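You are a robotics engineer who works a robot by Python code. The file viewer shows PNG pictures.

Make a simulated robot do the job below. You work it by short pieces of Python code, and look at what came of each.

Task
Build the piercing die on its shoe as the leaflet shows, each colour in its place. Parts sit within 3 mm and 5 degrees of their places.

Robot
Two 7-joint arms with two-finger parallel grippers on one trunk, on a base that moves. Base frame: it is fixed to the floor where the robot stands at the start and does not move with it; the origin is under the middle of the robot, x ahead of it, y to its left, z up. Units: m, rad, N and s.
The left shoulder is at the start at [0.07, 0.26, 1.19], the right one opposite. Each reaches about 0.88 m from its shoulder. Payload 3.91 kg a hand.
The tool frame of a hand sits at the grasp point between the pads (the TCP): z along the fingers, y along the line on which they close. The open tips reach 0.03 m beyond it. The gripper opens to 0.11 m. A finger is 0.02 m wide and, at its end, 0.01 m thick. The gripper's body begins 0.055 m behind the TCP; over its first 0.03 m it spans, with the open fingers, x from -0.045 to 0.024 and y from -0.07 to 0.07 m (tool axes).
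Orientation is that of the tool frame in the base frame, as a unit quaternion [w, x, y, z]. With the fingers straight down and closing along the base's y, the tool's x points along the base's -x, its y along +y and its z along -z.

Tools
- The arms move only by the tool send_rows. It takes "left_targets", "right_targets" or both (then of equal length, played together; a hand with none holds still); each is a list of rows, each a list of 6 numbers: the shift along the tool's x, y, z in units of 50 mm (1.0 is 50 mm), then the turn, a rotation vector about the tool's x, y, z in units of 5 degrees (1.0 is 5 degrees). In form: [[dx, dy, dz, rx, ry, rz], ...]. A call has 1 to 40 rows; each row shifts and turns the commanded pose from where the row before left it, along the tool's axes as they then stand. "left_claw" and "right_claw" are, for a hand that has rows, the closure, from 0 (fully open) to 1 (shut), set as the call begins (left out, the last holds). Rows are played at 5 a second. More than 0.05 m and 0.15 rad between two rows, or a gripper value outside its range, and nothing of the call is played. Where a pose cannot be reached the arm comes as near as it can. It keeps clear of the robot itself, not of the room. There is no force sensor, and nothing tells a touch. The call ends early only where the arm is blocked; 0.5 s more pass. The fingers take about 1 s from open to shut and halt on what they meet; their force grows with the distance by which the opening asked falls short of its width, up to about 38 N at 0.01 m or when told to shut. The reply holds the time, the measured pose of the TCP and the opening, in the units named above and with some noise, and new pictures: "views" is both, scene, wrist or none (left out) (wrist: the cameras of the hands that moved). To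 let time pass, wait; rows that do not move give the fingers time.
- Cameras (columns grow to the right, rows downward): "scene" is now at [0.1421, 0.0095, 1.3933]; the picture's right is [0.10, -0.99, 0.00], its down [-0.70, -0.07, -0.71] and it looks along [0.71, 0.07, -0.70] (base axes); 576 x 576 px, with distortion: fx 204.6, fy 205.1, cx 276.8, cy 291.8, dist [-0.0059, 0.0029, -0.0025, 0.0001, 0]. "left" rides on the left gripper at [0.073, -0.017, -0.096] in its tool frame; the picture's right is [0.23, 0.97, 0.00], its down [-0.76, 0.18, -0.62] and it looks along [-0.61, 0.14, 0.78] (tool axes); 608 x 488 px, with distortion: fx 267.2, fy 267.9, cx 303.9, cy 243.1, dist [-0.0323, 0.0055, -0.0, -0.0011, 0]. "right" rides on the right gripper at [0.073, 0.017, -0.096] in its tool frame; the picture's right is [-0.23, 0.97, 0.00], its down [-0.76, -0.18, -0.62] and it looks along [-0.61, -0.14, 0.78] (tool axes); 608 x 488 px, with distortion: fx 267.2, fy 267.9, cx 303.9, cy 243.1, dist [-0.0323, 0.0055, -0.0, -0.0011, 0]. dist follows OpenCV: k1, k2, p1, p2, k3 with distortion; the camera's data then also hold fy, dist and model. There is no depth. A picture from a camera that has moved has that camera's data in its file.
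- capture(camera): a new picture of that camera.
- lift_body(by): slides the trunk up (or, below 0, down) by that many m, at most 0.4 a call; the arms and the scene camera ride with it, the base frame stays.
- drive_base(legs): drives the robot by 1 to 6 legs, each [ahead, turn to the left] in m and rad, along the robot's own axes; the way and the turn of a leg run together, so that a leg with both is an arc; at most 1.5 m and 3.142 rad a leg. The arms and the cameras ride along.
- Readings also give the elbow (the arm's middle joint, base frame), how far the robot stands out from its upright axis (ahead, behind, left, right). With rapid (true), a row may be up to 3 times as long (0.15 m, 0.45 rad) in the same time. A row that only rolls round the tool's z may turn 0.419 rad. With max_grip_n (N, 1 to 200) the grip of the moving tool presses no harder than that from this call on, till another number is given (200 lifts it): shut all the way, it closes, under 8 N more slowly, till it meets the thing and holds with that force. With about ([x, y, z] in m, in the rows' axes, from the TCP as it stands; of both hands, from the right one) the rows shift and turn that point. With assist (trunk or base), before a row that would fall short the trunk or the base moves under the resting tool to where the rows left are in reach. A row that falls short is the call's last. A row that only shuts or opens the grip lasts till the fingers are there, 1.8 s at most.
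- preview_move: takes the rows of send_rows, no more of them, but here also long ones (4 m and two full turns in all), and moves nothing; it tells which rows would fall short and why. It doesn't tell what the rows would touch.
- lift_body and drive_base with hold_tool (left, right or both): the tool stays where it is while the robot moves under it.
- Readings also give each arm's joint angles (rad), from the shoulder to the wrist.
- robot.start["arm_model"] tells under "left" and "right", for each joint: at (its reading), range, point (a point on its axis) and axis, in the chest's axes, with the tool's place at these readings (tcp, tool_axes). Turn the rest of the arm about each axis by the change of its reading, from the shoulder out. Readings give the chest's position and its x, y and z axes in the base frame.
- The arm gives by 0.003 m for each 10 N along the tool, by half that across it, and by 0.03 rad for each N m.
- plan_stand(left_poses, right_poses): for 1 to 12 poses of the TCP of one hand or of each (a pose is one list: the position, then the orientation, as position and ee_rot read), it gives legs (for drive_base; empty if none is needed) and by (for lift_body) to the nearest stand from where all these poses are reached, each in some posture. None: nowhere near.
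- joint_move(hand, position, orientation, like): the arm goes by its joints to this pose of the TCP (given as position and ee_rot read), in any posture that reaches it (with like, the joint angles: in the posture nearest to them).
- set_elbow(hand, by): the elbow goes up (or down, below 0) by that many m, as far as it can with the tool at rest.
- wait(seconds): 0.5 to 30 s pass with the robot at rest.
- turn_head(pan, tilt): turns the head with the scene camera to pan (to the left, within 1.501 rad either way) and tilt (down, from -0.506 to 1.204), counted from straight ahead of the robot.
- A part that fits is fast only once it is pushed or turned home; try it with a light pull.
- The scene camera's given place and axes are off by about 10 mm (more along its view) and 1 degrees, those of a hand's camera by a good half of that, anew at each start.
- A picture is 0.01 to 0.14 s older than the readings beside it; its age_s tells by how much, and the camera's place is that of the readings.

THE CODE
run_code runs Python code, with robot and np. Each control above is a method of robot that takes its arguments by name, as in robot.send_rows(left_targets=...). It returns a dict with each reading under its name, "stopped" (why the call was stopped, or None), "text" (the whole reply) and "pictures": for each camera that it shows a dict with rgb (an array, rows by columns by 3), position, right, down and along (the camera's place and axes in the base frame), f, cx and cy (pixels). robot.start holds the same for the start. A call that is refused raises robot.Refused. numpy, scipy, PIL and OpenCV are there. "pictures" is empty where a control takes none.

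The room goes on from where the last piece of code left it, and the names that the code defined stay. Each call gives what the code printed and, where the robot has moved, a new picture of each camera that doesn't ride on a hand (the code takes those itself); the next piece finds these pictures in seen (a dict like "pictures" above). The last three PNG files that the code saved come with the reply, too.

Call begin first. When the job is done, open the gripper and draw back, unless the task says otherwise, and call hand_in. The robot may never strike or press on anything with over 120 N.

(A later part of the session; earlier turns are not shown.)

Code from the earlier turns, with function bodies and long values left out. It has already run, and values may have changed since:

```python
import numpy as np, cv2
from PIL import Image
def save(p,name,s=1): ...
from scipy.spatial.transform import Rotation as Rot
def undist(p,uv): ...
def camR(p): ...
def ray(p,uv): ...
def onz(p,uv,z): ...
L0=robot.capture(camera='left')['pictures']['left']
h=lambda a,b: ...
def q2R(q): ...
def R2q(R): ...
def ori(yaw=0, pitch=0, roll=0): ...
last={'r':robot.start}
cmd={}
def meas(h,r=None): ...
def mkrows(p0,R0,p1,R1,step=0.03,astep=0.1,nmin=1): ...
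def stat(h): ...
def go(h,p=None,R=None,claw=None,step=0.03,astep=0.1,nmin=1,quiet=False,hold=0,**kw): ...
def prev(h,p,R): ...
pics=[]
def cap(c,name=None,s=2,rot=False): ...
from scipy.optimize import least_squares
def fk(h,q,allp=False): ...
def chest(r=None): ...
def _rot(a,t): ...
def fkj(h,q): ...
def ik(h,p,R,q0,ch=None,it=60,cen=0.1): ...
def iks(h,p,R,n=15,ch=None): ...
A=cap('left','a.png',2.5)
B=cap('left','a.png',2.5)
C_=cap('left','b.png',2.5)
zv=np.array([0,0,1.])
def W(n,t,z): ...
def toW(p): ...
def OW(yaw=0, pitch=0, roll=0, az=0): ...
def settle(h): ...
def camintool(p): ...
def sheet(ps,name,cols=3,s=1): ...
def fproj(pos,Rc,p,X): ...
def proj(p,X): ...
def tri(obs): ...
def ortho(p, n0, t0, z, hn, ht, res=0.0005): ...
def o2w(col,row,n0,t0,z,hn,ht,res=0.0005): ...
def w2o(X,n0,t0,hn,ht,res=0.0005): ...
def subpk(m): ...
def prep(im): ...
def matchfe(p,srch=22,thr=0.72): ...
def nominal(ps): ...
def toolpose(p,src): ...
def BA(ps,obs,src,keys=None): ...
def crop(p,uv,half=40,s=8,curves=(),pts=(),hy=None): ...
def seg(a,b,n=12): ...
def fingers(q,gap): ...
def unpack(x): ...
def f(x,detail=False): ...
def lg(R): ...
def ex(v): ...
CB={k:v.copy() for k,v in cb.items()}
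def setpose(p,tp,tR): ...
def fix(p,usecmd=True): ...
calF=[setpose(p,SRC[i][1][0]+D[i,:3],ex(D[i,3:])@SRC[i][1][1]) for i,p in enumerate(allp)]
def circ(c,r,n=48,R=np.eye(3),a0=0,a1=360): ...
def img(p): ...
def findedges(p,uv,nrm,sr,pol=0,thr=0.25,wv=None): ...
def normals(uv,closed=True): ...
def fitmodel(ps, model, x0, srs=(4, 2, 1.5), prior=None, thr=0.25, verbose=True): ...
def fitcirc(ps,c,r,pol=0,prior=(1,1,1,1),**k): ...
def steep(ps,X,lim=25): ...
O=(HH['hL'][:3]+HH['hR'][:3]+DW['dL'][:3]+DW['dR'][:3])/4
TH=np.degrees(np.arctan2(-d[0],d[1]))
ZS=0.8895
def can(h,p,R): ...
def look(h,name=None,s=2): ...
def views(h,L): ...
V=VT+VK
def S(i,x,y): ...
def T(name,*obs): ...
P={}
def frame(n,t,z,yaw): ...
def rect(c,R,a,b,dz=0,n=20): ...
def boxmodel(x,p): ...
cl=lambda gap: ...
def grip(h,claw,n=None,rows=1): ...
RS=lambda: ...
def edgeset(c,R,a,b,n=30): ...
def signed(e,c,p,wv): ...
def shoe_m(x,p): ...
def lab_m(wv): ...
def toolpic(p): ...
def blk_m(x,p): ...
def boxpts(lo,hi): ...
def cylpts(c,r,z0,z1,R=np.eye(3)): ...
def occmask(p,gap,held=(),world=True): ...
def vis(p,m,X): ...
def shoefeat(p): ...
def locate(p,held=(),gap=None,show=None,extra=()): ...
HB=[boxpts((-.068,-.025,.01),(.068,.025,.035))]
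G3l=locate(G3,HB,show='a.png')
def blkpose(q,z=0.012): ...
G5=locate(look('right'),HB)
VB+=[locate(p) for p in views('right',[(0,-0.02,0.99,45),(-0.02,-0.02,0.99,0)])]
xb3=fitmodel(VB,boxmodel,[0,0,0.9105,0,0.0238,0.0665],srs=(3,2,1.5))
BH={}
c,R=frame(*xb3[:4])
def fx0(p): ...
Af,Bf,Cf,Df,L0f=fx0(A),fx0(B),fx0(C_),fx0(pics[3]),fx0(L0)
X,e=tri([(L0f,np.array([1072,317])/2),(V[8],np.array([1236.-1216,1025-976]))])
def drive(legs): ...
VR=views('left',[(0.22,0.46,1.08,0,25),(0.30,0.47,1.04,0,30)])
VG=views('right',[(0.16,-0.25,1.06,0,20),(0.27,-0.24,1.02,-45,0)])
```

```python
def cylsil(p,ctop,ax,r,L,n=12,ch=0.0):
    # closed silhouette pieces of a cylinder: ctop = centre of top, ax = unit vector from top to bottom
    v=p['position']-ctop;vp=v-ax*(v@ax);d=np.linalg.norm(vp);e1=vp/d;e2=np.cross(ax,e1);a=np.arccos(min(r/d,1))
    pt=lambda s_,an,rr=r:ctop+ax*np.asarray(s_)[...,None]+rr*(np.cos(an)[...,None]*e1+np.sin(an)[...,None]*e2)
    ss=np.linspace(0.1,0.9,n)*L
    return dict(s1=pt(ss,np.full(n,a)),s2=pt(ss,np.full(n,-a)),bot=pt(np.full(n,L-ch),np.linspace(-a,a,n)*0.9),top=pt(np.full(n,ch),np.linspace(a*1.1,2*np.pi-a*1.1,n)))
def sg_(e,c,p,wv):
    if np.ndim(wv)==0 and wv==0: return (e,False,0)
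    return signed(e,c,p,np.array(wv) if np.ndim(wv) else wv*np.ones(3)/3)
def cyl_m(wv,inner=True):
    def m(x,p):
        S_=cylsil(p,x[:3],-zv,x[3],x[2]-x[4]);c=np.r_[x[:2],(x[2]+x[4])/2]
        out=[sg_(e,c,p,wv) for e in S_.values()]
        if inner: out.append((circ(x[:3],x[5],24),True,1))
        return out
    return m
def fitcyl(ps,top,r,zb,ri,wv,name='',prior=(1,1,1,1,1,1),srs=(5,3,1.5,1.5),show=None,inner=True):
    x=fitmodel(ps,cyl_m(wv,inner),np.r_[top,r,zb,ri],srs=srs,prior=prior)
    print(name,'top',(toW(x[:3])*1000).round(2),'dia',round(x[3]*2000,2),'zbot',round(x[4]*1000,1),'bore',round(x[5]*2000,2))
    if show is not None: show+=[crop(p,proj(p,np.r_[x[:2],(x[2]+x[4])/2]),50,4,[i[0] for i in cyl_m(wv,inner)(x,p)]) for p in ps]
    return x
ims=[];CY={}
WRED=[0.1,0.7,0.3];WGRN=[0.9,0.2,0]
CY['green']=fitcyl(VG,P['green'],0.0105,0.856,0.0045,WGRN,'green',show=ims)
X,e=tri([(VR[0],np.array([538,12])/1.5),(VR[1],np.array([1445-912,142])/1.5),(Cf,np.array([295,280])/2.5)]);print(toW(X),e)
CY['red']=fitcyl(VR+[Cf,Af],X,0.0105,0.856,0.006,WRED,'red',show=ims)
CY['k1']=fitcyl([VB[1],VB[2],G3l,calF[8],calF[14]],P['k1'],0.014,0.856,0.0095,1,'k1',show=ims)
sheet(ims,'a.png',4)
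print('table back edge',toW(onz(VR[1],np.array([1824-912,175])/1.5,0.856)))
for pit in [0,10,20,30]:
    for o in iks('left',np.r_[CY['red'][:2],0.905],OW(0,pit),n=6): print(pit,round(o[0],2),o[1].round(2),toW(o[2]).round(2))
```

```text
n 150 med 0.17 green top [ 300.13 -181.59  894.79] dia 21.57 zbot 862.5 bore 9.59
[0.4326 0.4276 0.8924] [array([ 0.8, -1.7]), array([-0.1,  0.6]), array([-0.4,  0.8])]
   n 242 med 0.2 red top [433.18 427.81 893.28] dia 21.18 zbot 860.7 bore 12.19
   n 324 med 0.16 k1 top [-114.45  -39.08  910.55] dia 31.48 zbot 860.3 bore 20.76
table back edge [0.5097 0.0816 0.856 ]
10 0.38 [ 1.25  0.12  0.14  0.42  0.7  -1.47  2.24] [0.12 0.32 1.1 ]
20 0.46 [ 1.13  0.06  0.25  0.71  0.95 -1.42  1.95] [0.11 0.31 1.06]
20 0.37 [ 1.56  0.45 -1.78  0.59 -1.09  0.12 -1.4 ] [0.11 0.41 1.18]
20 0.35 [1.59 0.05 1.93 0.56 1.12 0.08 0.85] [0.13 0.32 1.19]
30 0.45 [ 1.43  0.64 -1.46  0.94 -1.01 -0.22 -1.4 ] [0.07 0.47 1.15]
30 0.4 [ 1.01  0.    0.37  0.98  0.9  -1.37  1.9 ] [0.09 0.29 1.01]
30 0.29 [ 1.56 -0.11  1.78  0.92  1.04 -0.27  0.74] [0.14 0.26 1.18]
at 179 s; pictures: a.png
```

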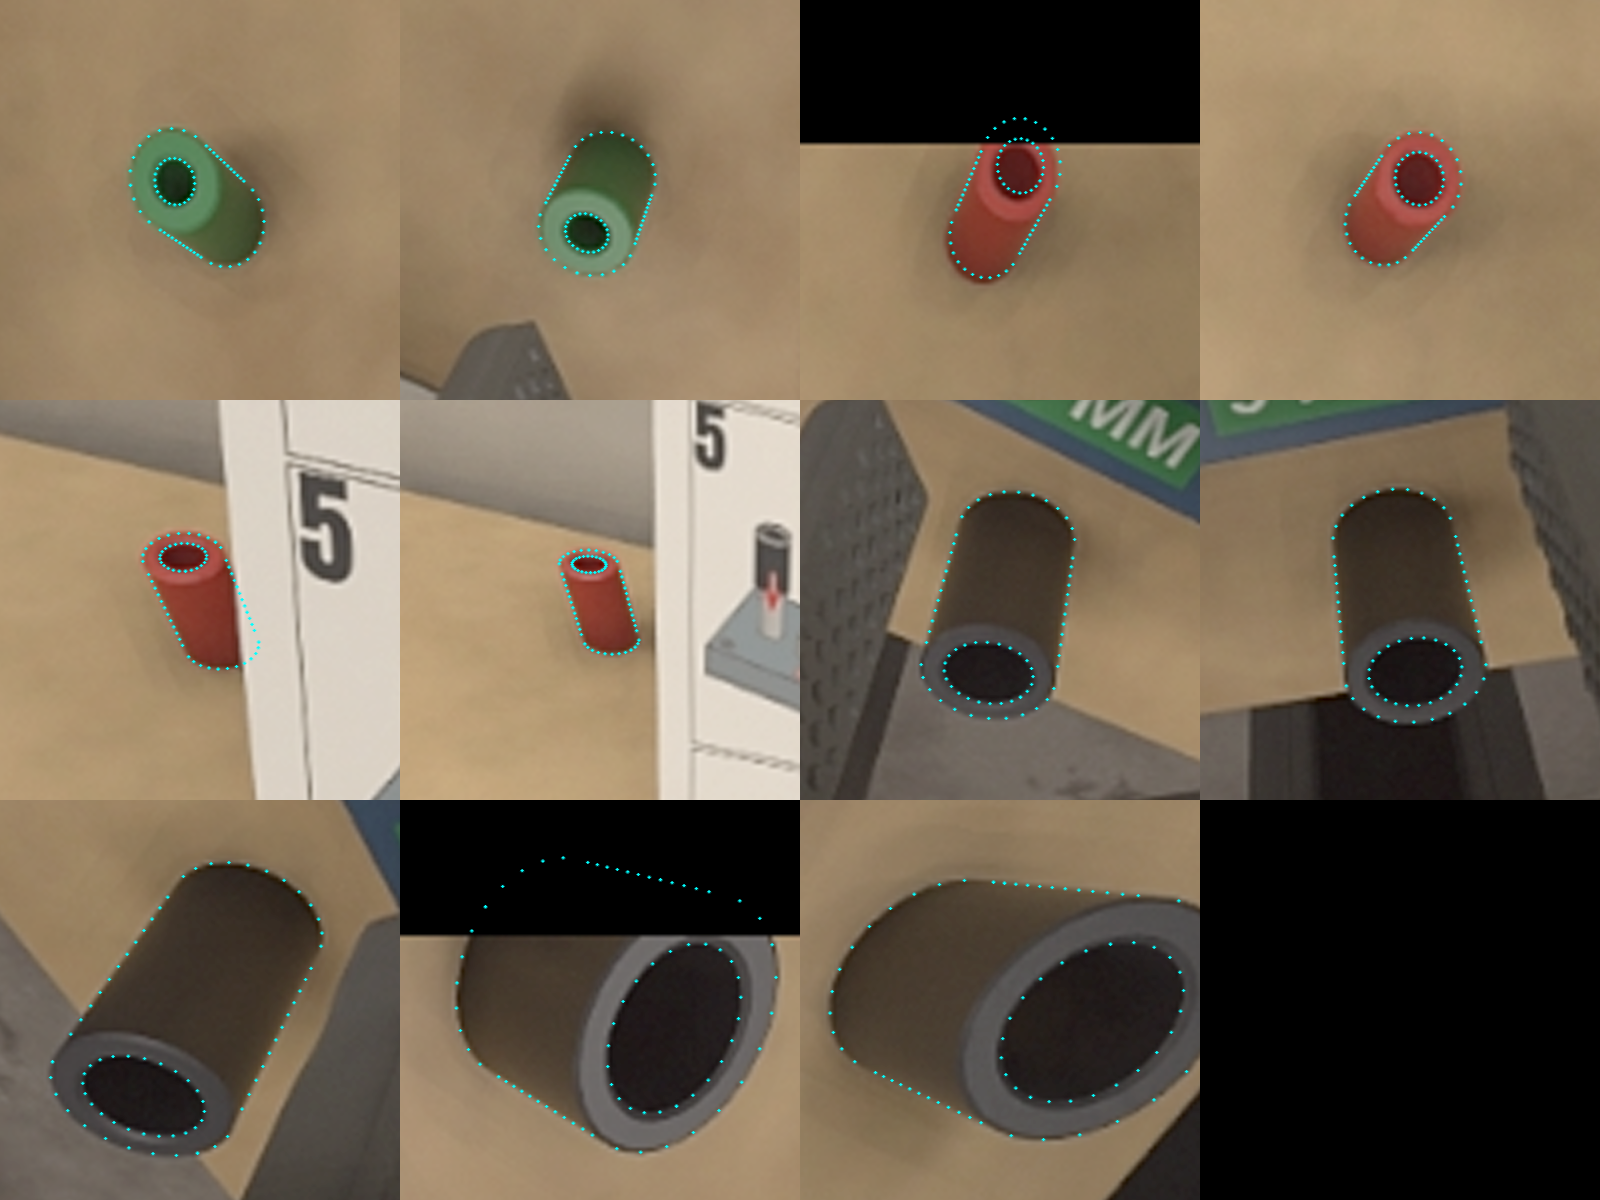

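```python
ZT=0.8595
def tcp_for(tip,R): return np.array(tip)-0.03*R[:,2]
Rr=OW(0,20);Rg=OW(-90)
grip('left',cl(0.05));grip('right',cl(0.05))
pr=tcp_for(np.r_[CY['red'][:2],0.915],Rr);pg=tcp_for(np.r_[CY['green'][:2],0.915],Rg)
if can('left',pr+[0,0,0.04],Rr):
    go('left',pr+[0,0,0.04],Rr,step=0.015);a1=look('left');go('left',pr,Rr,step=0.01);a2=look('left')
    print(toW(last['r']['left_elbow']))
go('right',pg+[0,0,0.04],Rg,step=0.015);b1=look('right');go('right',pg,Rg,step=0.01);b2=look('right')
ims=[]
CY['red']=fitcyl([a1,a2,VR[1]],CY['red'][:3],0.0106,0.8605,0.006,WRED,'red',prior=(1,1,1,.0002,.0003,.001),show=ims)
CY['green']=fitcyl([b1,b2]+VG,CY['green'][:3],0.0106,0.8605,0.0047,WGRN,'green',prior=(1,1,1,.0002,.0003,.001),show=ims)
sheet(ims,'a.png',4);sheet([a2,b2],'b.png',2,1.5)
```

```text
[left] t=180.4 p=[0.7311 0.507  1.0366] err_mm=[ 4.5  0.4 -3.4] rot_err_deg=[-0.15  0.3  -0.01] gap=0.0493 stopped=None
[right] t=181.2 p=[ 0.9154 -0.1771  1.0181] err_mm=[ 1.1  1.7 -1.9] rot_err_deg=[ 0.08  0.33 -0.17] gap=0.0497 stopped=None
[left] t=183.6 p=[0.8593 0.5037 0.9819] err_mm=[ 2.8 -0.1 -1.3] rot_err_deg=[-0.19  0.03 -0.12] gap=0.0493 stopped=None
[left] t=185.6 p=[0.8601 0.5045 0.9415] err_mm=[ 3.6  0.7 -1.7] rot_err_deg=[-0.16 -0.19 -0.13] gap=0.0493 stopped=None
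[0.0957 0.4292 1.2359]
[right] t=188.2 p=[ 0.9263 -0.1127  0.9839] err_mm=[ 1.1  1.3 -1.1] rot_err_deg=[-0.02  0.16 -0.17] gap=0.0497 stopped=None
[right] t=190.2 p=[ 0.9275 -0.1127  0.9438] err_mm=[ 2.3  1.3 -1.2] rot_err_deg=[ 0.07  0.09 -0.08] gap=0.0497 stopped=None
   n 179 med 0.3 red top [433.25 427.84 892.67] dia 21.18 zbot 859.7 bore 12.96
   n 277 med 0.35 green top [ 301.02 -181.07  894.76] dia 21.52 zbot 860.9 bore 9.49
at 191 s; pictures: scene, a.png, b.png
```

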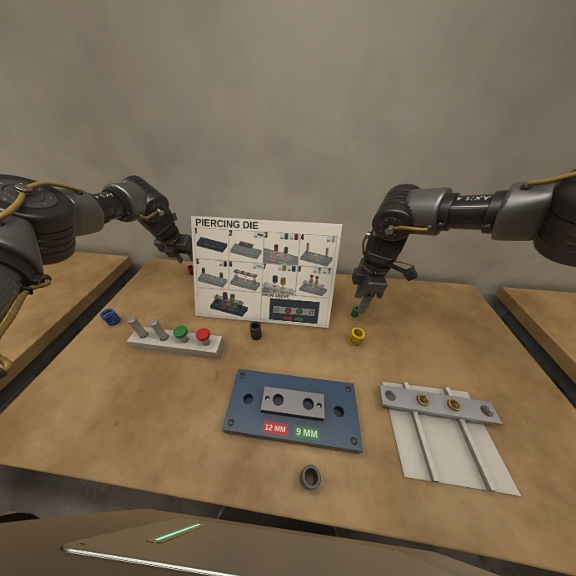

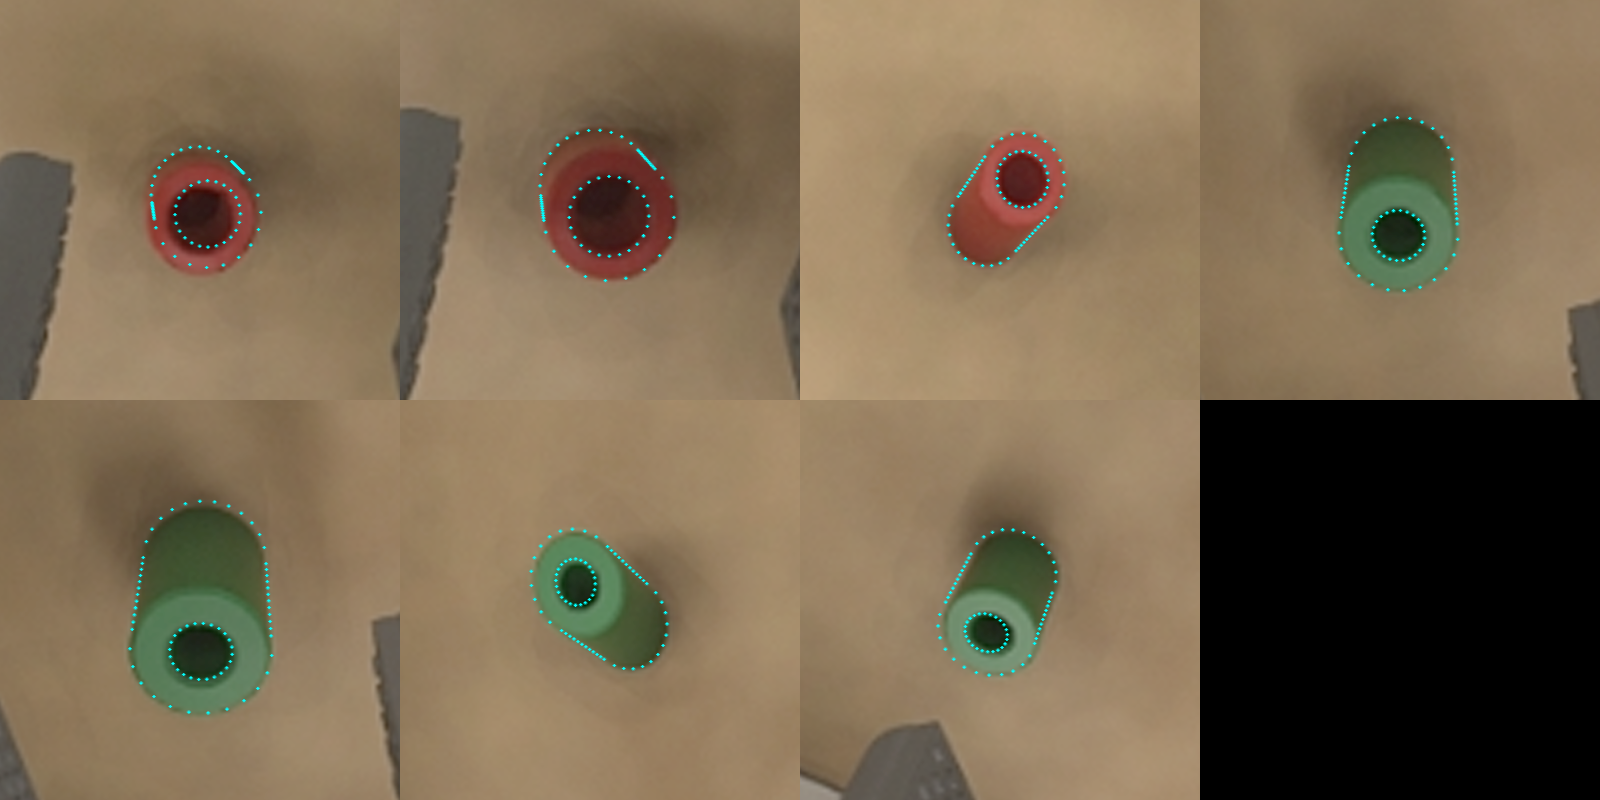

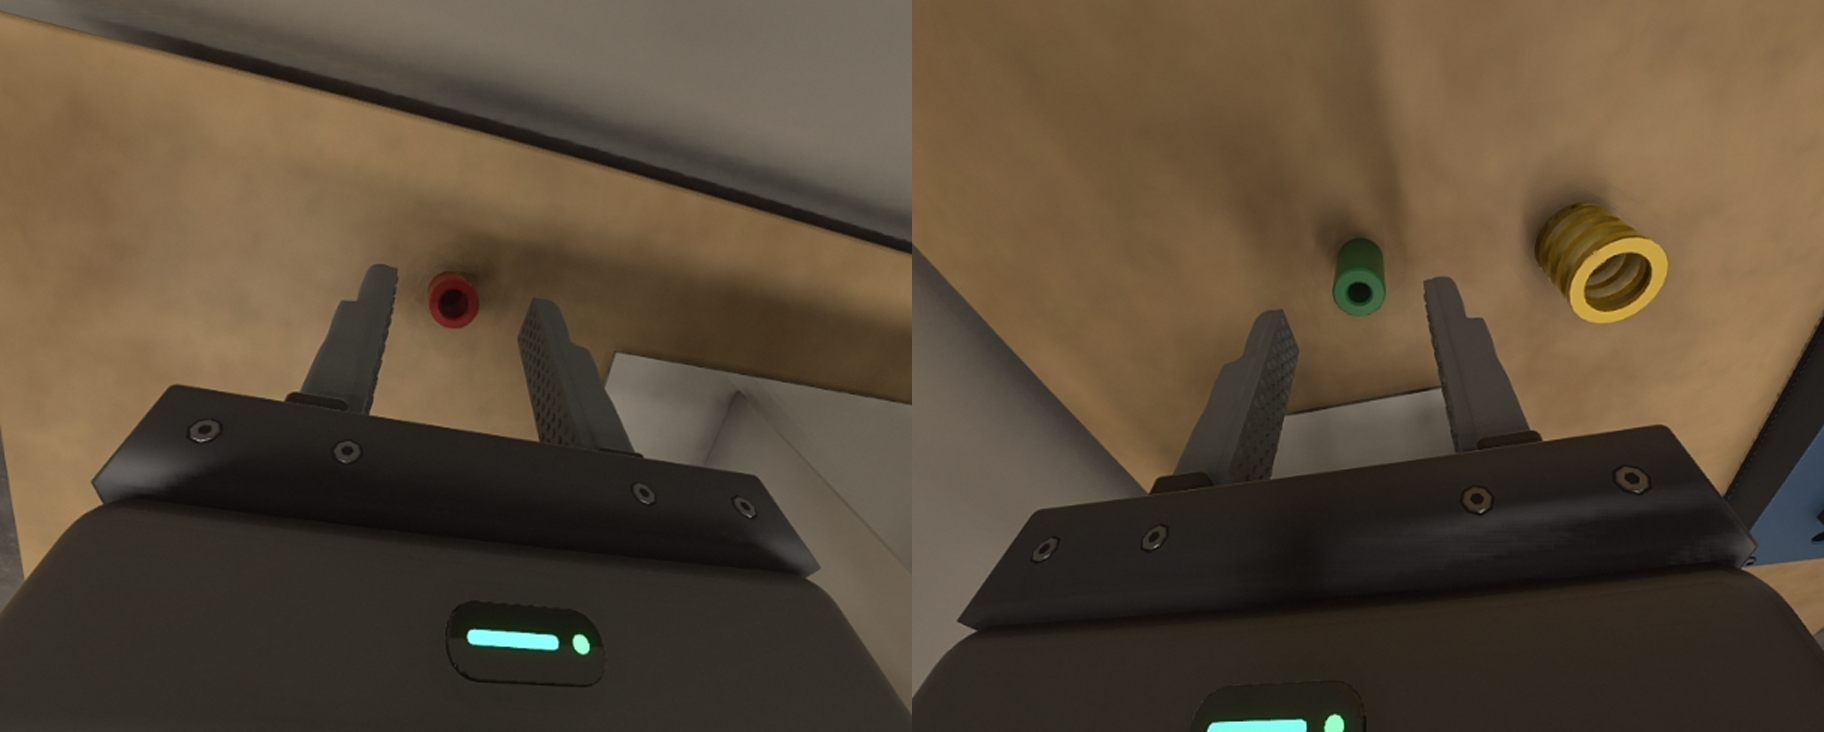

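```python
def resync(h,ps):
    e=np.mean([toolpose(p,s)[0]-p['cp'] for p in ps for s in('read','cam')],0)
    er=np.mean([lg(toolpose(p,s)[1]@p['cR'].T) for p in ps for s in('read','cam')],0)
    cmd[h]=(cmd[h][0]+e,ex(er)@cmd[h][1]);CB[h][:]=0;print('resync',h,(e*1000).round(1),np.degrees(er).round(2))
resync('left',[pics[p['id']] for p in (a1,a2)]);resync('right',[pics[p['id']] for p in (b1,b2)])
def rel(h,q,tcp,R=None,**k):
    # move so that the TCP, as located in picture q, comes to tcp
    return go(h,cmd[h][0]+(np.array(tcp)-q['T'][0]),R,**k)
ZB=0.8942
xr=fitcyl([a2],np.r_[CY['red'][:2],ZB],0.0106,0.8605,0.0063,WRED,'red',prior=(1,1,1e-5,.0002,.0003,.001),srs=(3,1.5))
xg=fitcyl([b2],np.r_[CY['green'][:2],ZB],0.0106,0.8605,0.0047,WGRN,'green',prior=(1,1,1e-5,.0002,.0003,.001),srs=(3,1.5))
rel('left',a2,tcp_for(np.r_[xr[:2],ZB-0.0085],Rr),Rr,step=0.005)
a3=look('left');grip('left',1.0,20);a4=look('left')
go('left',cmd['left'][0]+[0,0,0.05],step=0.01);a5=look('left')
rel('right',b2,tcp_for(np.r_[xg[:2],ZB-0.0105],Rg),Rg,step=0.005)
b3=look('right');grip('right',1.0,20);b4=look('right')
go('right',cmd['right'][0]+[0,0,0.05],step=0.01);b5=look('right')
sheet([crop(p,(304,210),70,4) for p in (a3,a4,a5,b3,b4,b5)],'a.png',3)
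```

```text
resync left [ 2.8  0.3 -0.8] [-0.08 -0.16 -0.09]
resync right [ 1.4  1.5 -1.3] [ 0.    0.15 -0.12]
   n 73 med 0.28 red top [433.57 428.01 894.2 ] dia 20.83 zbot 860.3 bore 13.0
   n 78 med 0.13 green top [ 301.28 -180.59  894.2 ] dia 21.66 zbot 862.3 bore 9.45
[left] t=192.3 p=[0.8573 0.5039 0.9149] err_mm=[1.2 0.1 0.8] rot_err_deg=[-0.15  0.27  0.12] gap=0.0493 stopped=None
[left] t=194.6 p=[0.8573 0.5022 0.9138] err_mm=[ 1.2 -1.6 -0.3] rot_err_deg=[ 0.09  0.56 -0.18] gap=0.0213 stopped=None
[left] t=196.8 p=[0.8589 0.5039 0.962 ] err_mm=[ 2.8  0.1 -2.1] rot_err_deg=[ 0.09  0.56 -0.18] gap=0.0213 stopped=None
[right] t=199.0 p=[ 0.9275 -0.1127  0.9128] err_mm=[ 1.  -0.6 -0.5] rot_err_deg=[-0.02  0.16 -0.08] gap=0.0497 stopped=None
[right] t=201.3 p=[ 0.9272 -0.1125  0.9131] err_mm=[ 0.7 -0.4 -0.2] rot_err_deg=[-0.09  0.07  0.24] gap=0.0213 stopped=None
[right] t=203.5 p=[ 0.9269 -0.1133  0.9633] err_mm=[ 0.4 -1.2  0. ] rot_err_deg=[-0.09  0.07  0.24] gap=0.0213 stopped=None
at 204 s; pictures: scene, a.png
```

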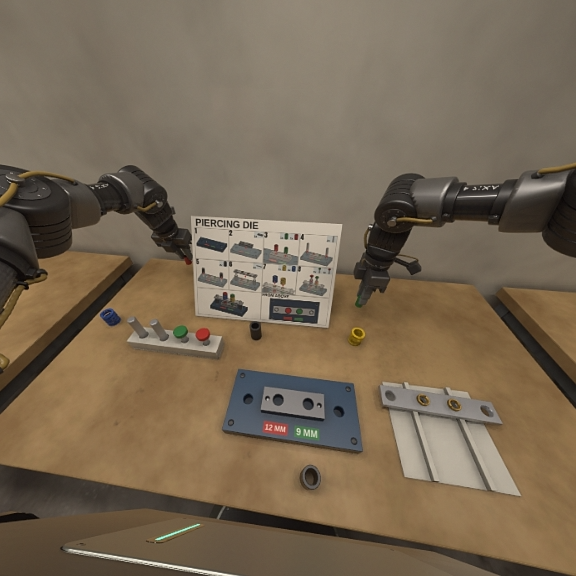

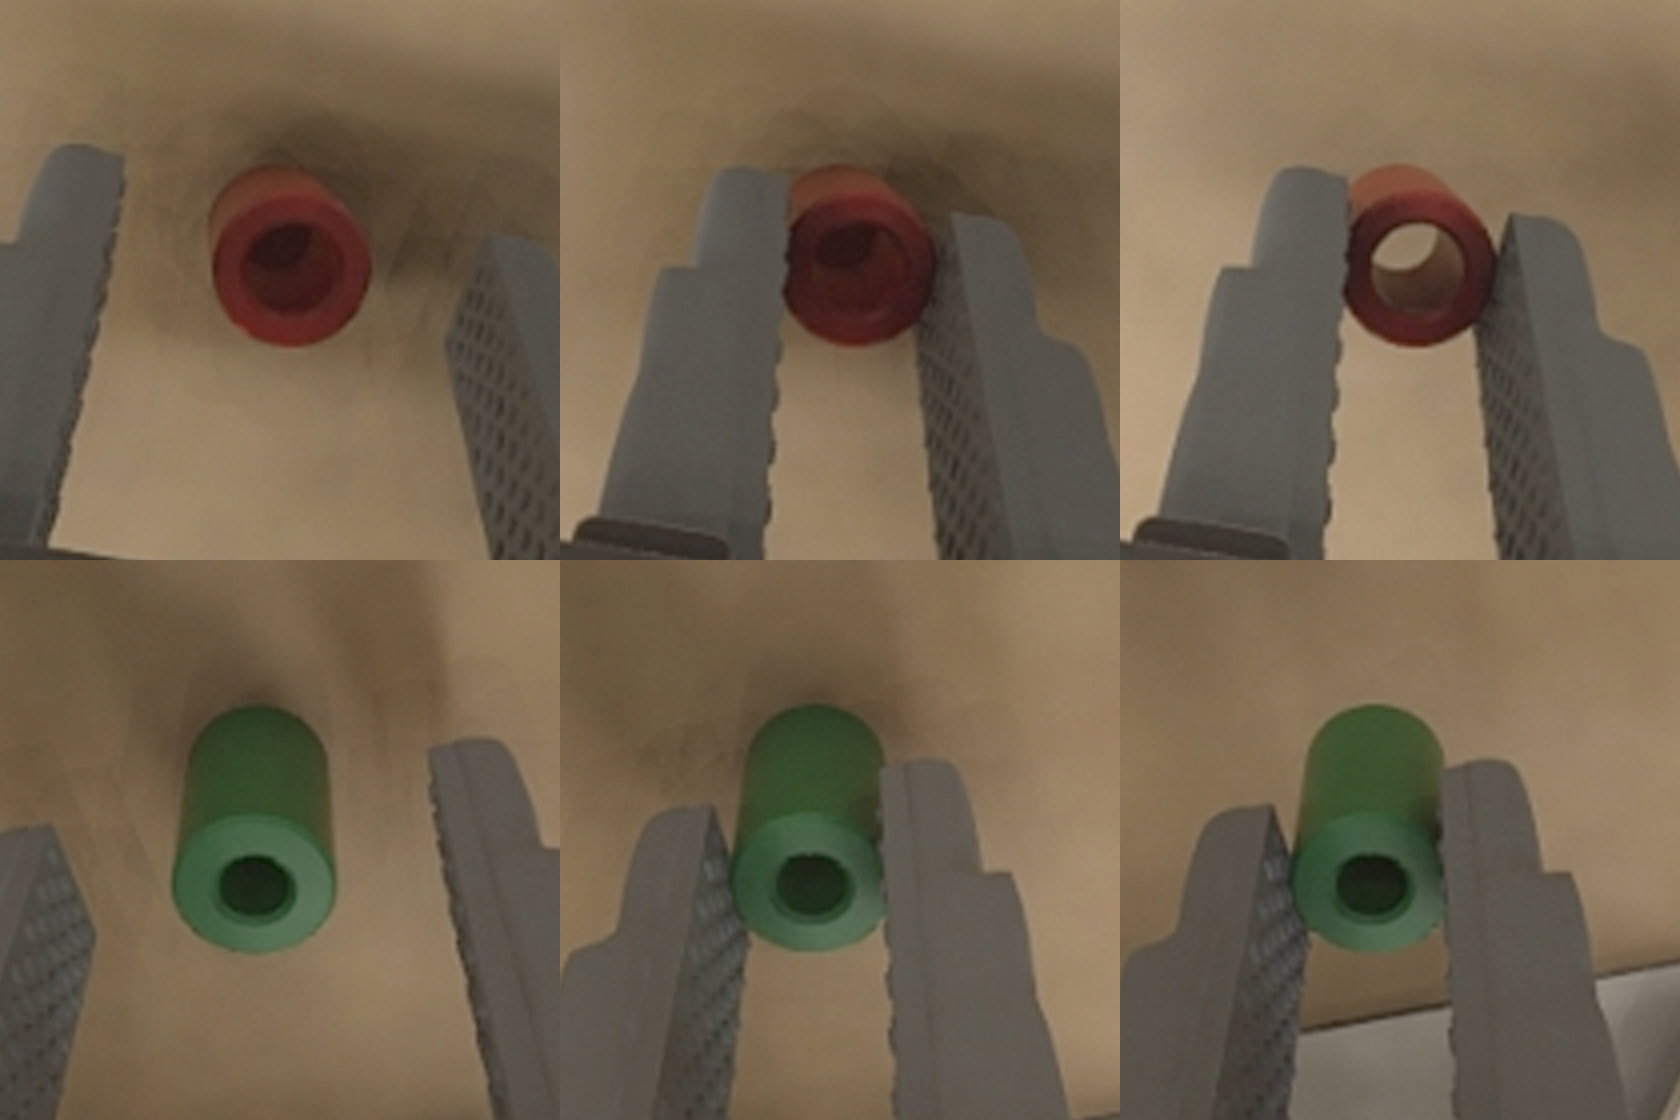

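```python
go('left',W(0.36,0.46,1.04),step=0.015,quiet=True);go('left',W(0.20,0.44,1.07),step=0.02)
go('right',W(0.29,-0.22,1.04),step=0.015,quiet=True);go('right',W(0.15,-0.25,1.05),step=0.02)
drive([[-0.13,0]])
go('right',W(0.0,-0.26,1.05),OW(0),quiet=True);r1=look('right');go('right',W(0.0,-0.27,1.04),OW(0),quiet=True);r2=look('right')
resync('right',[pics[p['id']] for p in (r1,r2)])
go('left',W(0.0,0.2,1.06),Rr,quiet=True);l1=look('left');go('left',W(-0.015,0.032,1.01),Rr,quiet=True);l2=look('left','a.png')
resync('left',[pics[p['id']] for p in (l1,l2)])
```

```text
[left] t=208.3 p=[0.642  0.4493 1.069 ] err_mm=[ 1.5  1.8 -1. ] rot_err_deg=[ 0.09  0.56 -0.18] gap=0.0213 stopped=None
[right] t=212.0 p=[ 0.8031 -0.2252  1.0501] err_mm=[ 0.1 -0.3  0.1] rot_err_deg=[0.07 0.09 0.24] gap=0.021 stopped=None
stopped None chest W [-0.4348 -0.001   1.1902] heading 1.7798754638034602
left pred-meas [-1.3  0.6 -0.4] [-0.1  -0.6   0.06]
right pred-meas [-0.9  3.4  0.1] [ 0.07 -0.16 -0.25]
resync right [-1.4 -1.9  1.9] [ 0.03 -0.01  0.07]
resync left [-1.2 -3.   1.5] [ 0.29  0.14 -0.07]
at 224 s; pictures: scene, a.png
```

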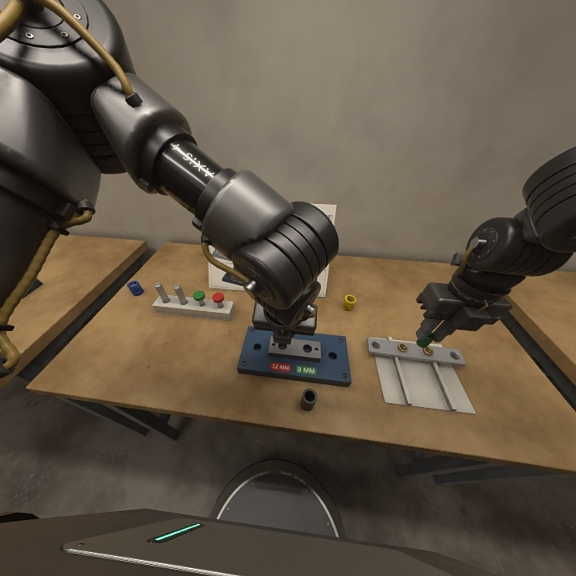

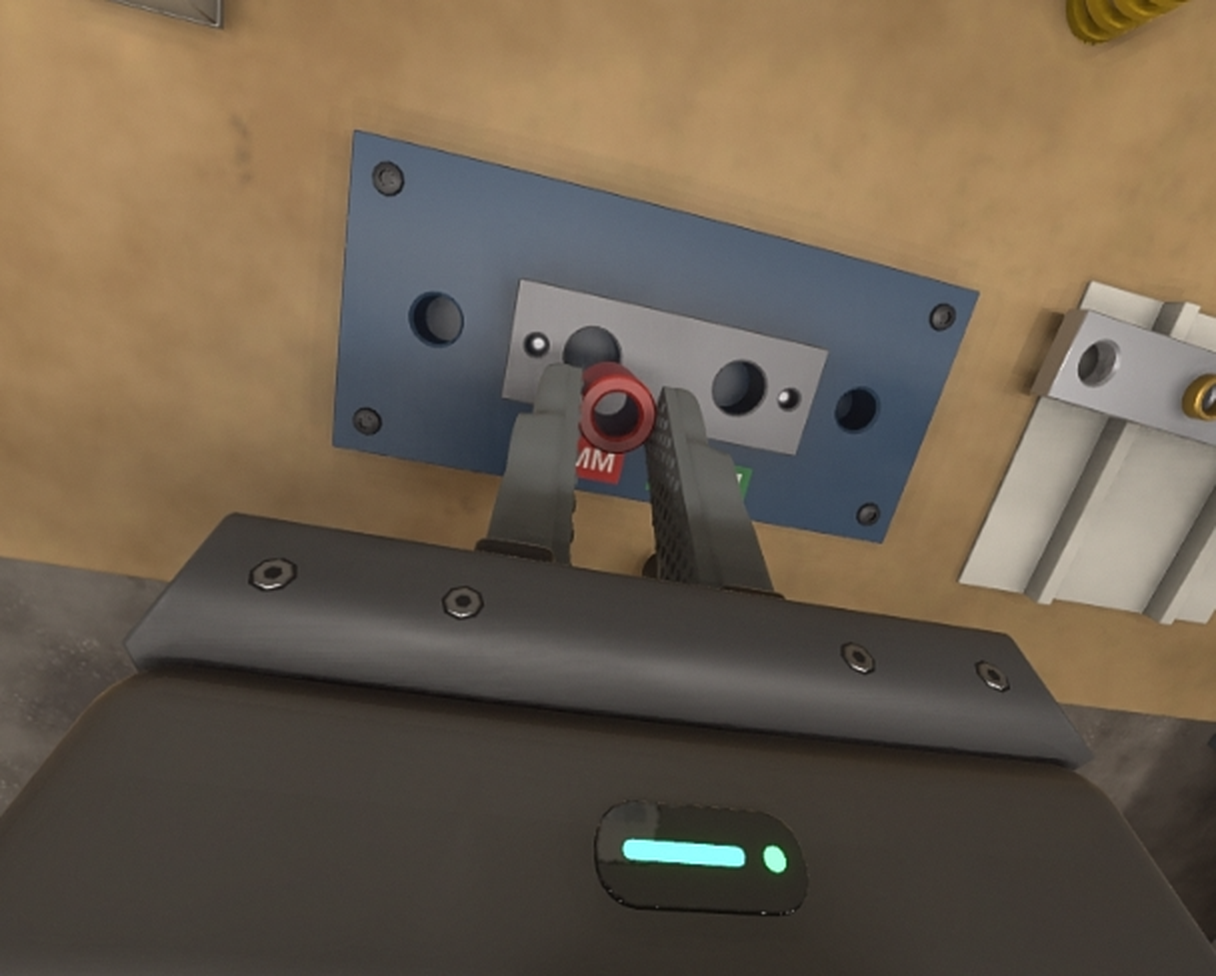

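```python
def held_m(r,L,ri,wv,p0,ax0,gap,parts=('s1','s2','bot','top'),ch=0.0007):
    # x: shift of top centre (3), tilt about tool x,y (2)
    def m(x,p):
        c=p0+x[:3];ax=ex([x[3],x[4],0])@ax0;S_=cylsil(p,c,ax,r,L,16,ch);mid=c+ax*L/2
        out=[sg_(S_[k],mid,p,wv) for k in parts]
        if ri:
            e1=np.cross(ax,[0,1,0]);e1/=np.linalg.norm(e1);out.append((circ(c,ri,24,np.c_[e1,np.cross(ax,e1),ax]),True,1))
        return out
    return m
def intool(q,X): return q['T'][1].T@(np.array(X)-q['T'][0])
def fitheld(q,r,L,ri,wv,p0,ax0,prior=(.002,.0005,.0004,.003,.01),show=None,half=60,**k):
    t=toolpic(q);m=held_m(r,L,ri,wv,p0,ax0,None,**k)
    x=fitmodel([t],m,np.zeros(5),srs=(3,1.5,1.2),prior=prior)
    c=p0+x[:3];ax=ex([x[3],x[4],0])@ax0
    print('held top',(c*1000).round(2),'bottom',((c+ax*L)*1000).round(2),'tilt',np.degrees(x[3:]).round(2))
    if show is not None: show.append(crop(t,proj(t,c+ax*L/2),half,240/half,[i[0] for i in m(x,t)]))
    return c,ax
LB=ZB-ZT
ims=[]
x=fitcyl([a3],np.r_[xr[:2],ZB],0.0107,0.8605,0.0063,WRED,'red',prior=(1,1,1e-5,.0002,.0003,.001),srs=(3,1.5))
c0=intool(a3,x[:3]);ax0=Rr.T@-zv;print(c0,ax0)
for q in (a4,a5,l1,l2): hr=fitheld(q,0.0107,LB,0.0062,WRED,c0*[1,0,1],ax0,show=ims)
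x=fitcyl([b3],np.r_[xg[:2],ZB],0.0107,0.8605,0.0047,WGRN,'green',prior=(1,1,1e-5,.0002,.0003,.001),srs=(3,1.5))
c0g=intool(b3,x[:3]);print(c0g)
for q in (b4,b5,r1,r2): hg=fitheld(q,0.0107,LB,0.0047,WGRN,c0g*[1,0,1],np.array([0,0,1.]),show=ims)
sheet(ims,'a.png',4)
HR=[cylpts(hr[0],0.012,-0.002,LB+.002,Rr.T@np.diag([1,-1,-1]))]
l2l=locate(l2,HR,show='b.png')
fitcirc([l2l],np.r_[BH['green'][:2],0.9103],0.0113,1,prior=(1,1,1e-5,1),srs=(1.5,1.2))
```

```text
n 58 med 0.18 red top [433.16 428.45 894.2 ] dia 21.55 zbot 860.5 bore 12.64
[ 0.0023 -0.0009  0.0221] [-0.342   0.      0.9397]
   n 39 med 0.27 held top [-1.39  1.63 27.9 ] bottom [-11.81   1.64  61.  ] tilt [-0.03  2.53]
   n 49 med 0.17 held top [-1.59  1.78 28.99] bottom [-13.24   1.78  61.68] tilt [0.01 0.37]
   n 60 med 0.19 held top [ 0.15  1.58 25.13] bottom [-10.89   0.33  58.01] tilt [2.18 1.46]
   n 50 med 0.18 held top [ 5.84 -1.74 15.84] bottom [-6.14 -1.69 48.41] tilt [-0.08 -0.19]
   n 76 med 0.11 green top [ 301.55 -181.13  894.2 ] dia 21.36 zbot 862.6 bore 9.32
[0.0007 0.0006 0.0191]
   n 72 med 0.15 held top [ 1.31  0.51 18.54] bottom [ 0.07 -0.15 53.21] tilt [ 1.09 -2.04]
   n 71 med 0.14 held top [ 1.11  0.41 18.85] bottom [-0.09 -0.17 53.53] tilt [ 0.96 -1.99]
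   n 62 med 0.14 held top [ 0.83  0.26 19.16] bottom [-0.23 -0.2  53.84] tilt [ 0.76 -1.74]
   n 63 med 0.14 held top [ 0.84  0.25 19.13] bottom [-0.19 -0.19 53.81] tilt [ 0.73 -1.7 ]
  locate n 136 med 0.15 shift [-0.21 -2.1   0.38] TCP in W [ -17.39   28.12 1011.16] rot vs cmd [ 0.15  0.12 -0.03]
   n 52 med 0.1 circle [  0.11 -31.17 910.3 ] dia 23.28
at 224 s; pictures: a.png, b.png
```

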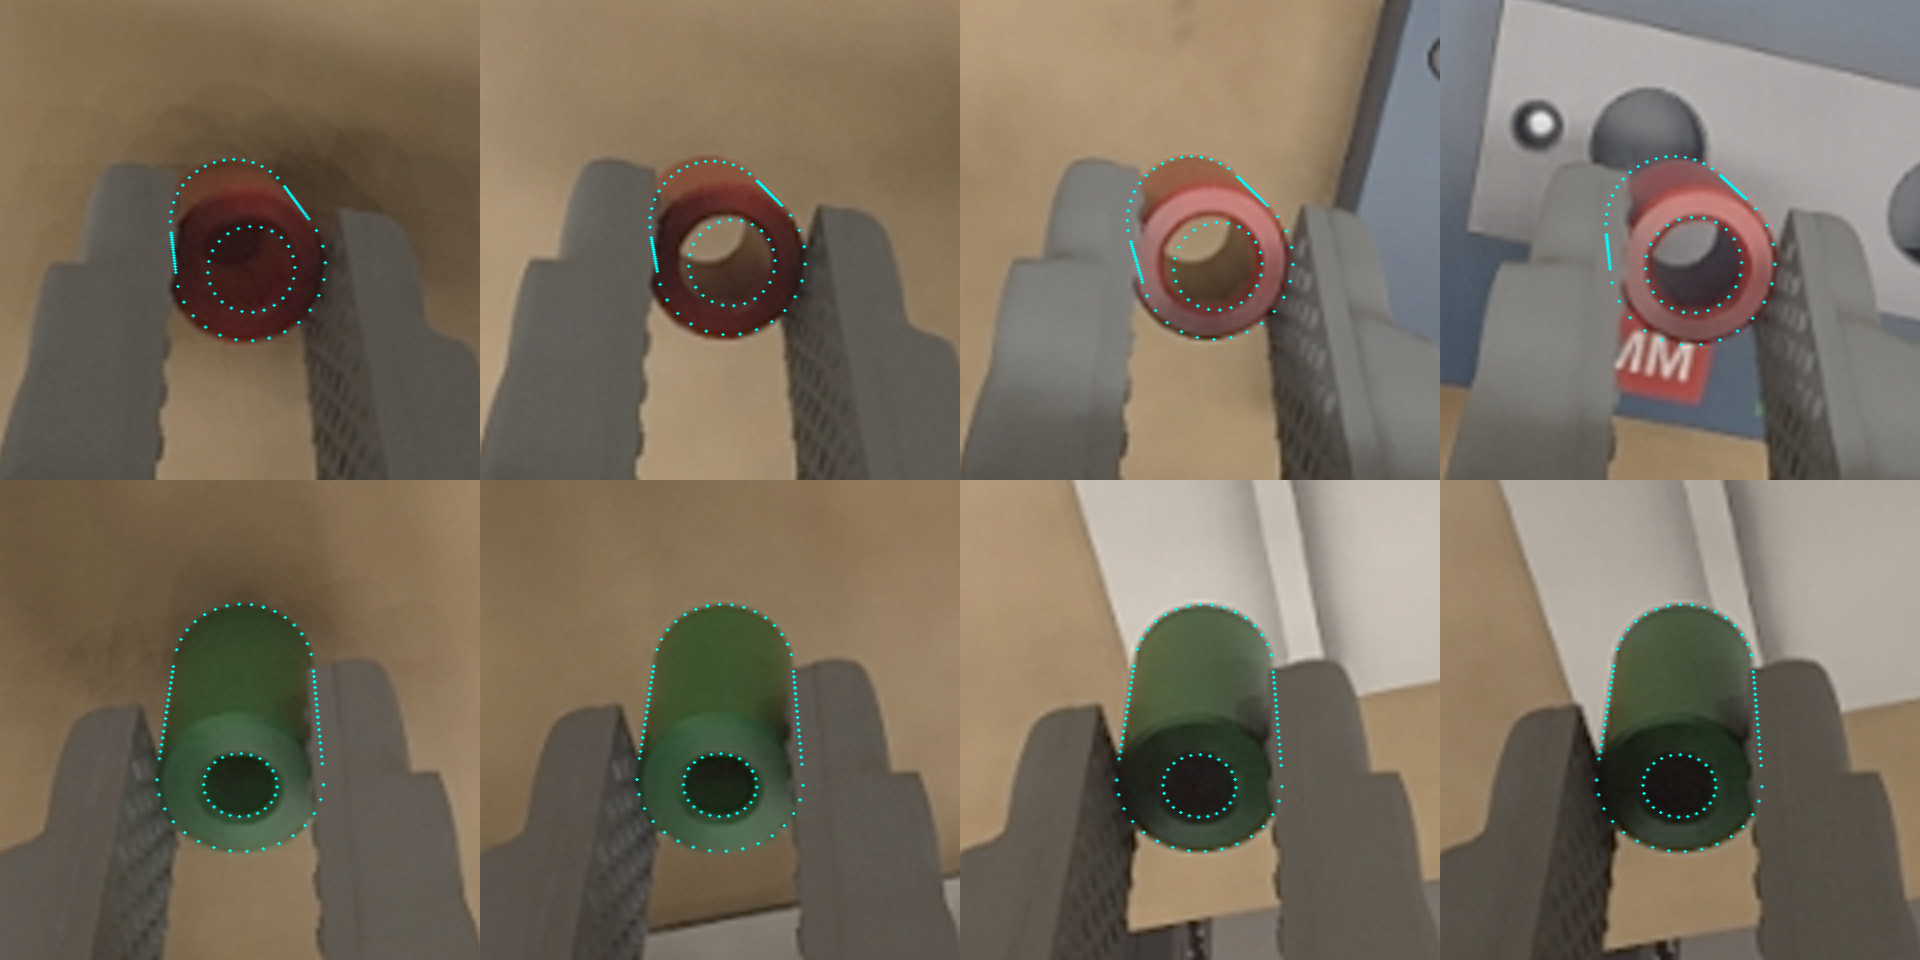

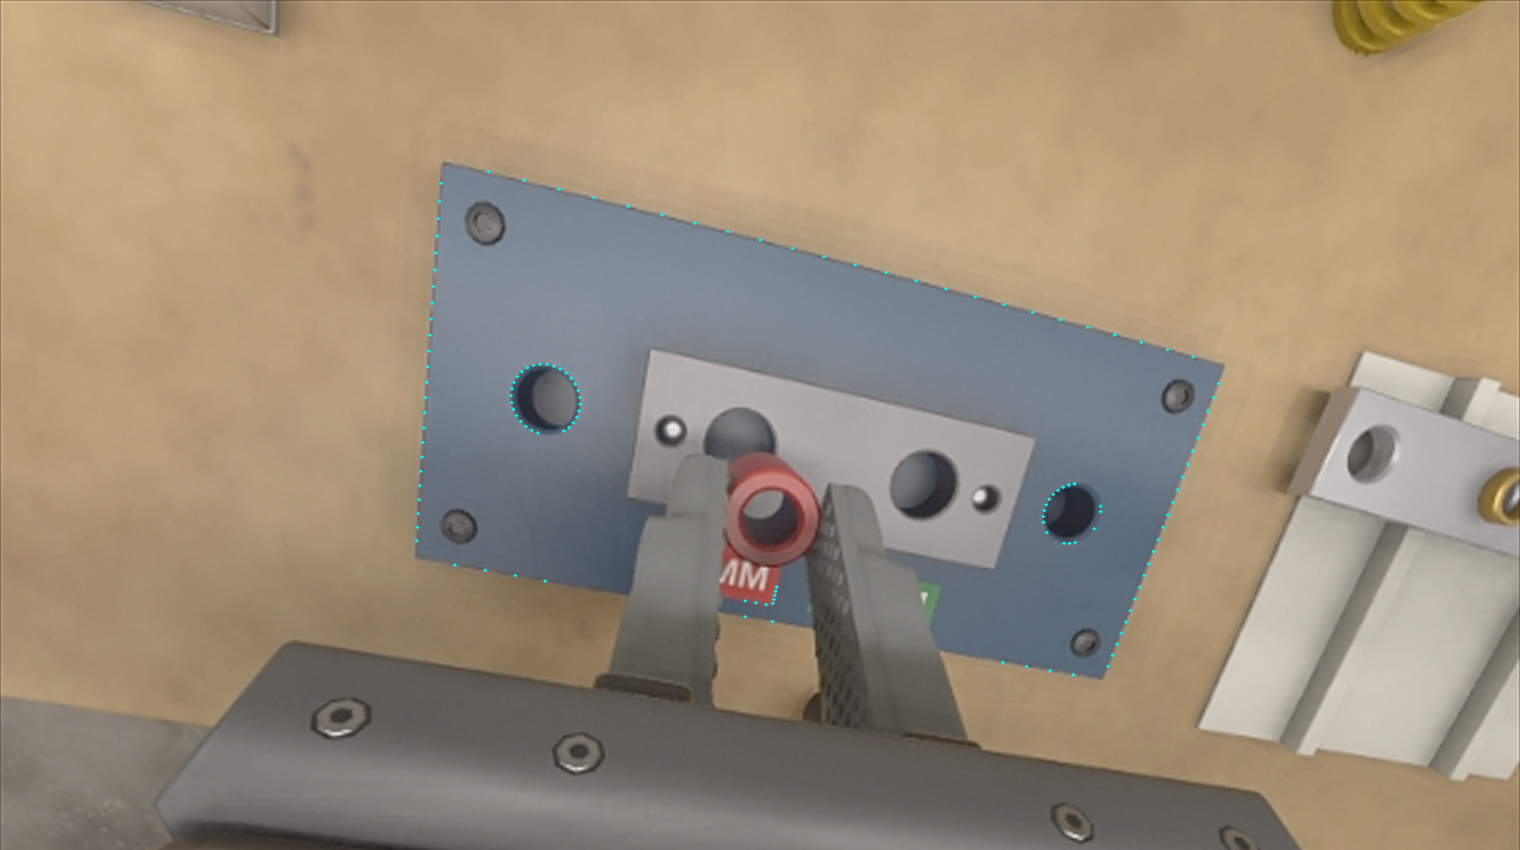

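```python
def fitmodel(ps,model,x0,srs=(4,2,1.5),prior=None,thr=0.25,verbose=True,masks=None,sig=0.4):
    x=np.array(x0,float)
    for sr in srs:
        E=[]
        for j,p in enumerate(ps):
            e=[]
            for it in model(x,p):
                uv=proj(p,it[0]);nr=normals(uv,it[1])
                pol=it[2];pt,ok=findedges(p,uv,nr,sr,0 if np.ndim(pol) else pol,thr,pol if np.ndim(pol) else None)
                if masks is not None: ok&=vis(p,masks[j],it[0])
                e.append((pt,nr,ok))
            E.append(e)
        Rs=[camR(p) for p in ps]
        def g(x): return np.concatenate([((fproj(p['position'],Rc,p,it[0])-pt)*nr).sum(1)[ok] for p,Rc,e in zip(ps,Rs,E) for it,(pt,nr,ok) in zip(model(x,p),e)])
        def f(x):
            e=g(x)/sig;e=np.sign(e)*(np.sqrt(2*(np.sqrt(1+e*e)-1)) if sr>2 else np.sqrt(np.log1p(e*e)))*0.5
            return e if prior is None else np.r_[e,(x-np.array(x0))/np.array(prior)]
        x=least_squares(f,x,x_scale=0.001).x
    if verbose: e=g(x);print('   n',len(e),'med',np.median(np.abs(e)).round(2),end=' ')
    return x
ims=[]
for q in (a4,a5,l1,l2): hr_=fitheld(q,0.0107,LB,0,WRED,c0*[1,0,1],ax0,prior=(.001,.0004,.0004,.003,.005),show=ims,parts=('s2','bot','top'))
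for q in (b4,b5,r1,r2): hg=fitheld(q,0.0107,LB,0.0047,WGRN,c0g*[1,0,1],np.array([0,0,1.]),prior=(.001,.0004,.0004,.003,.005),show=ims)
hr=(c0*[1,0,1],ax0);botR=hr[0]+ax0*LB
HR=[cylpts(hr[0],0.012,-0.002,LB+.002,Rr.T@np.diag([1,-1,-1]))]
ZK=0.9113
tgt=np.r_[BH['red'][:2],ZK+0.004]
rel('left',l2l,tgt-Rr@botR,Rr,step=0.01)
l3=locate(look('left'),HR)
def where(q,pt): return q['T'][0]+q['T'][1]@pt
print('bottom - hole mm',(toW(where(l3,botR))-toW(tgt)+[0,0,0.004])*1000)
Image.fromarray(crop(l3,proj(l3,tgt),60,8,[circ(np.r_[tgt[:2],ZK],0.0121),circ(where(l3,botR),0.0107)])).save('a.png')
```

```text
n 23 med 0.2 held top [ 2.35 -0.06 22.03] bottom [-9.47 -0.07 54.66] tilt [0.01 0.1 ]
   n 26 med 0.2 held top [ 2.28 -0.06 22.03] bottom [-9.53 -0.06 54.66] tilt [0.   0.11]
   n 27 med 0.29 held top [ 2.36  0.21 22.01] bottom [-9.45  0.21 54.64] tilt [0.   0.11]
   n 24 med 0.15 held top [ 2.07  0.44 22.01] bottom [-9.76  0.46 54.63] tilt [-0.03  0.05]
   n 51 med 0.18 held top [ 0.14 -0.06 19.21] bottom [ 0.09 -0.08 53.91] tilt [ 0.04 -0.08]
   n 59 med 0.26 held top [ 0.15 -0.02 19.27] bottom [ 0.06 -0.05 53.97] tilt [ 0.04 -0.14]
   n 55 med 0.18 held top [ 0.01 -0.09 19.17] bottom [-0.03 -0.11 53.87] tilt [ 0.03 -0.07]
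   n 53 med 0.29 held top [ 0.15 -0.05 19.28] bottom [ 0.06 -0.08 53.98] tilt [ 0.04 -0.14]
[left] t=225.8 p=[ 0.5647 -0.0032  0.9704] err_mm=[0.  0.2 0.1] rot_err_deg=[-0.17  0.04 -0.24] gap=0.0213 stopped=None
  locate n 148 med 0.18 shift [-0.12 -0.19 -0.39] TCP in W [ -9.45  33.8  970.24] rot vs cmd [-0.08 -0.03 -0.06]
bottom - hole mm [0.3855 1.4468 4.2564]
at 226 s; pictures: scene, a.png
```

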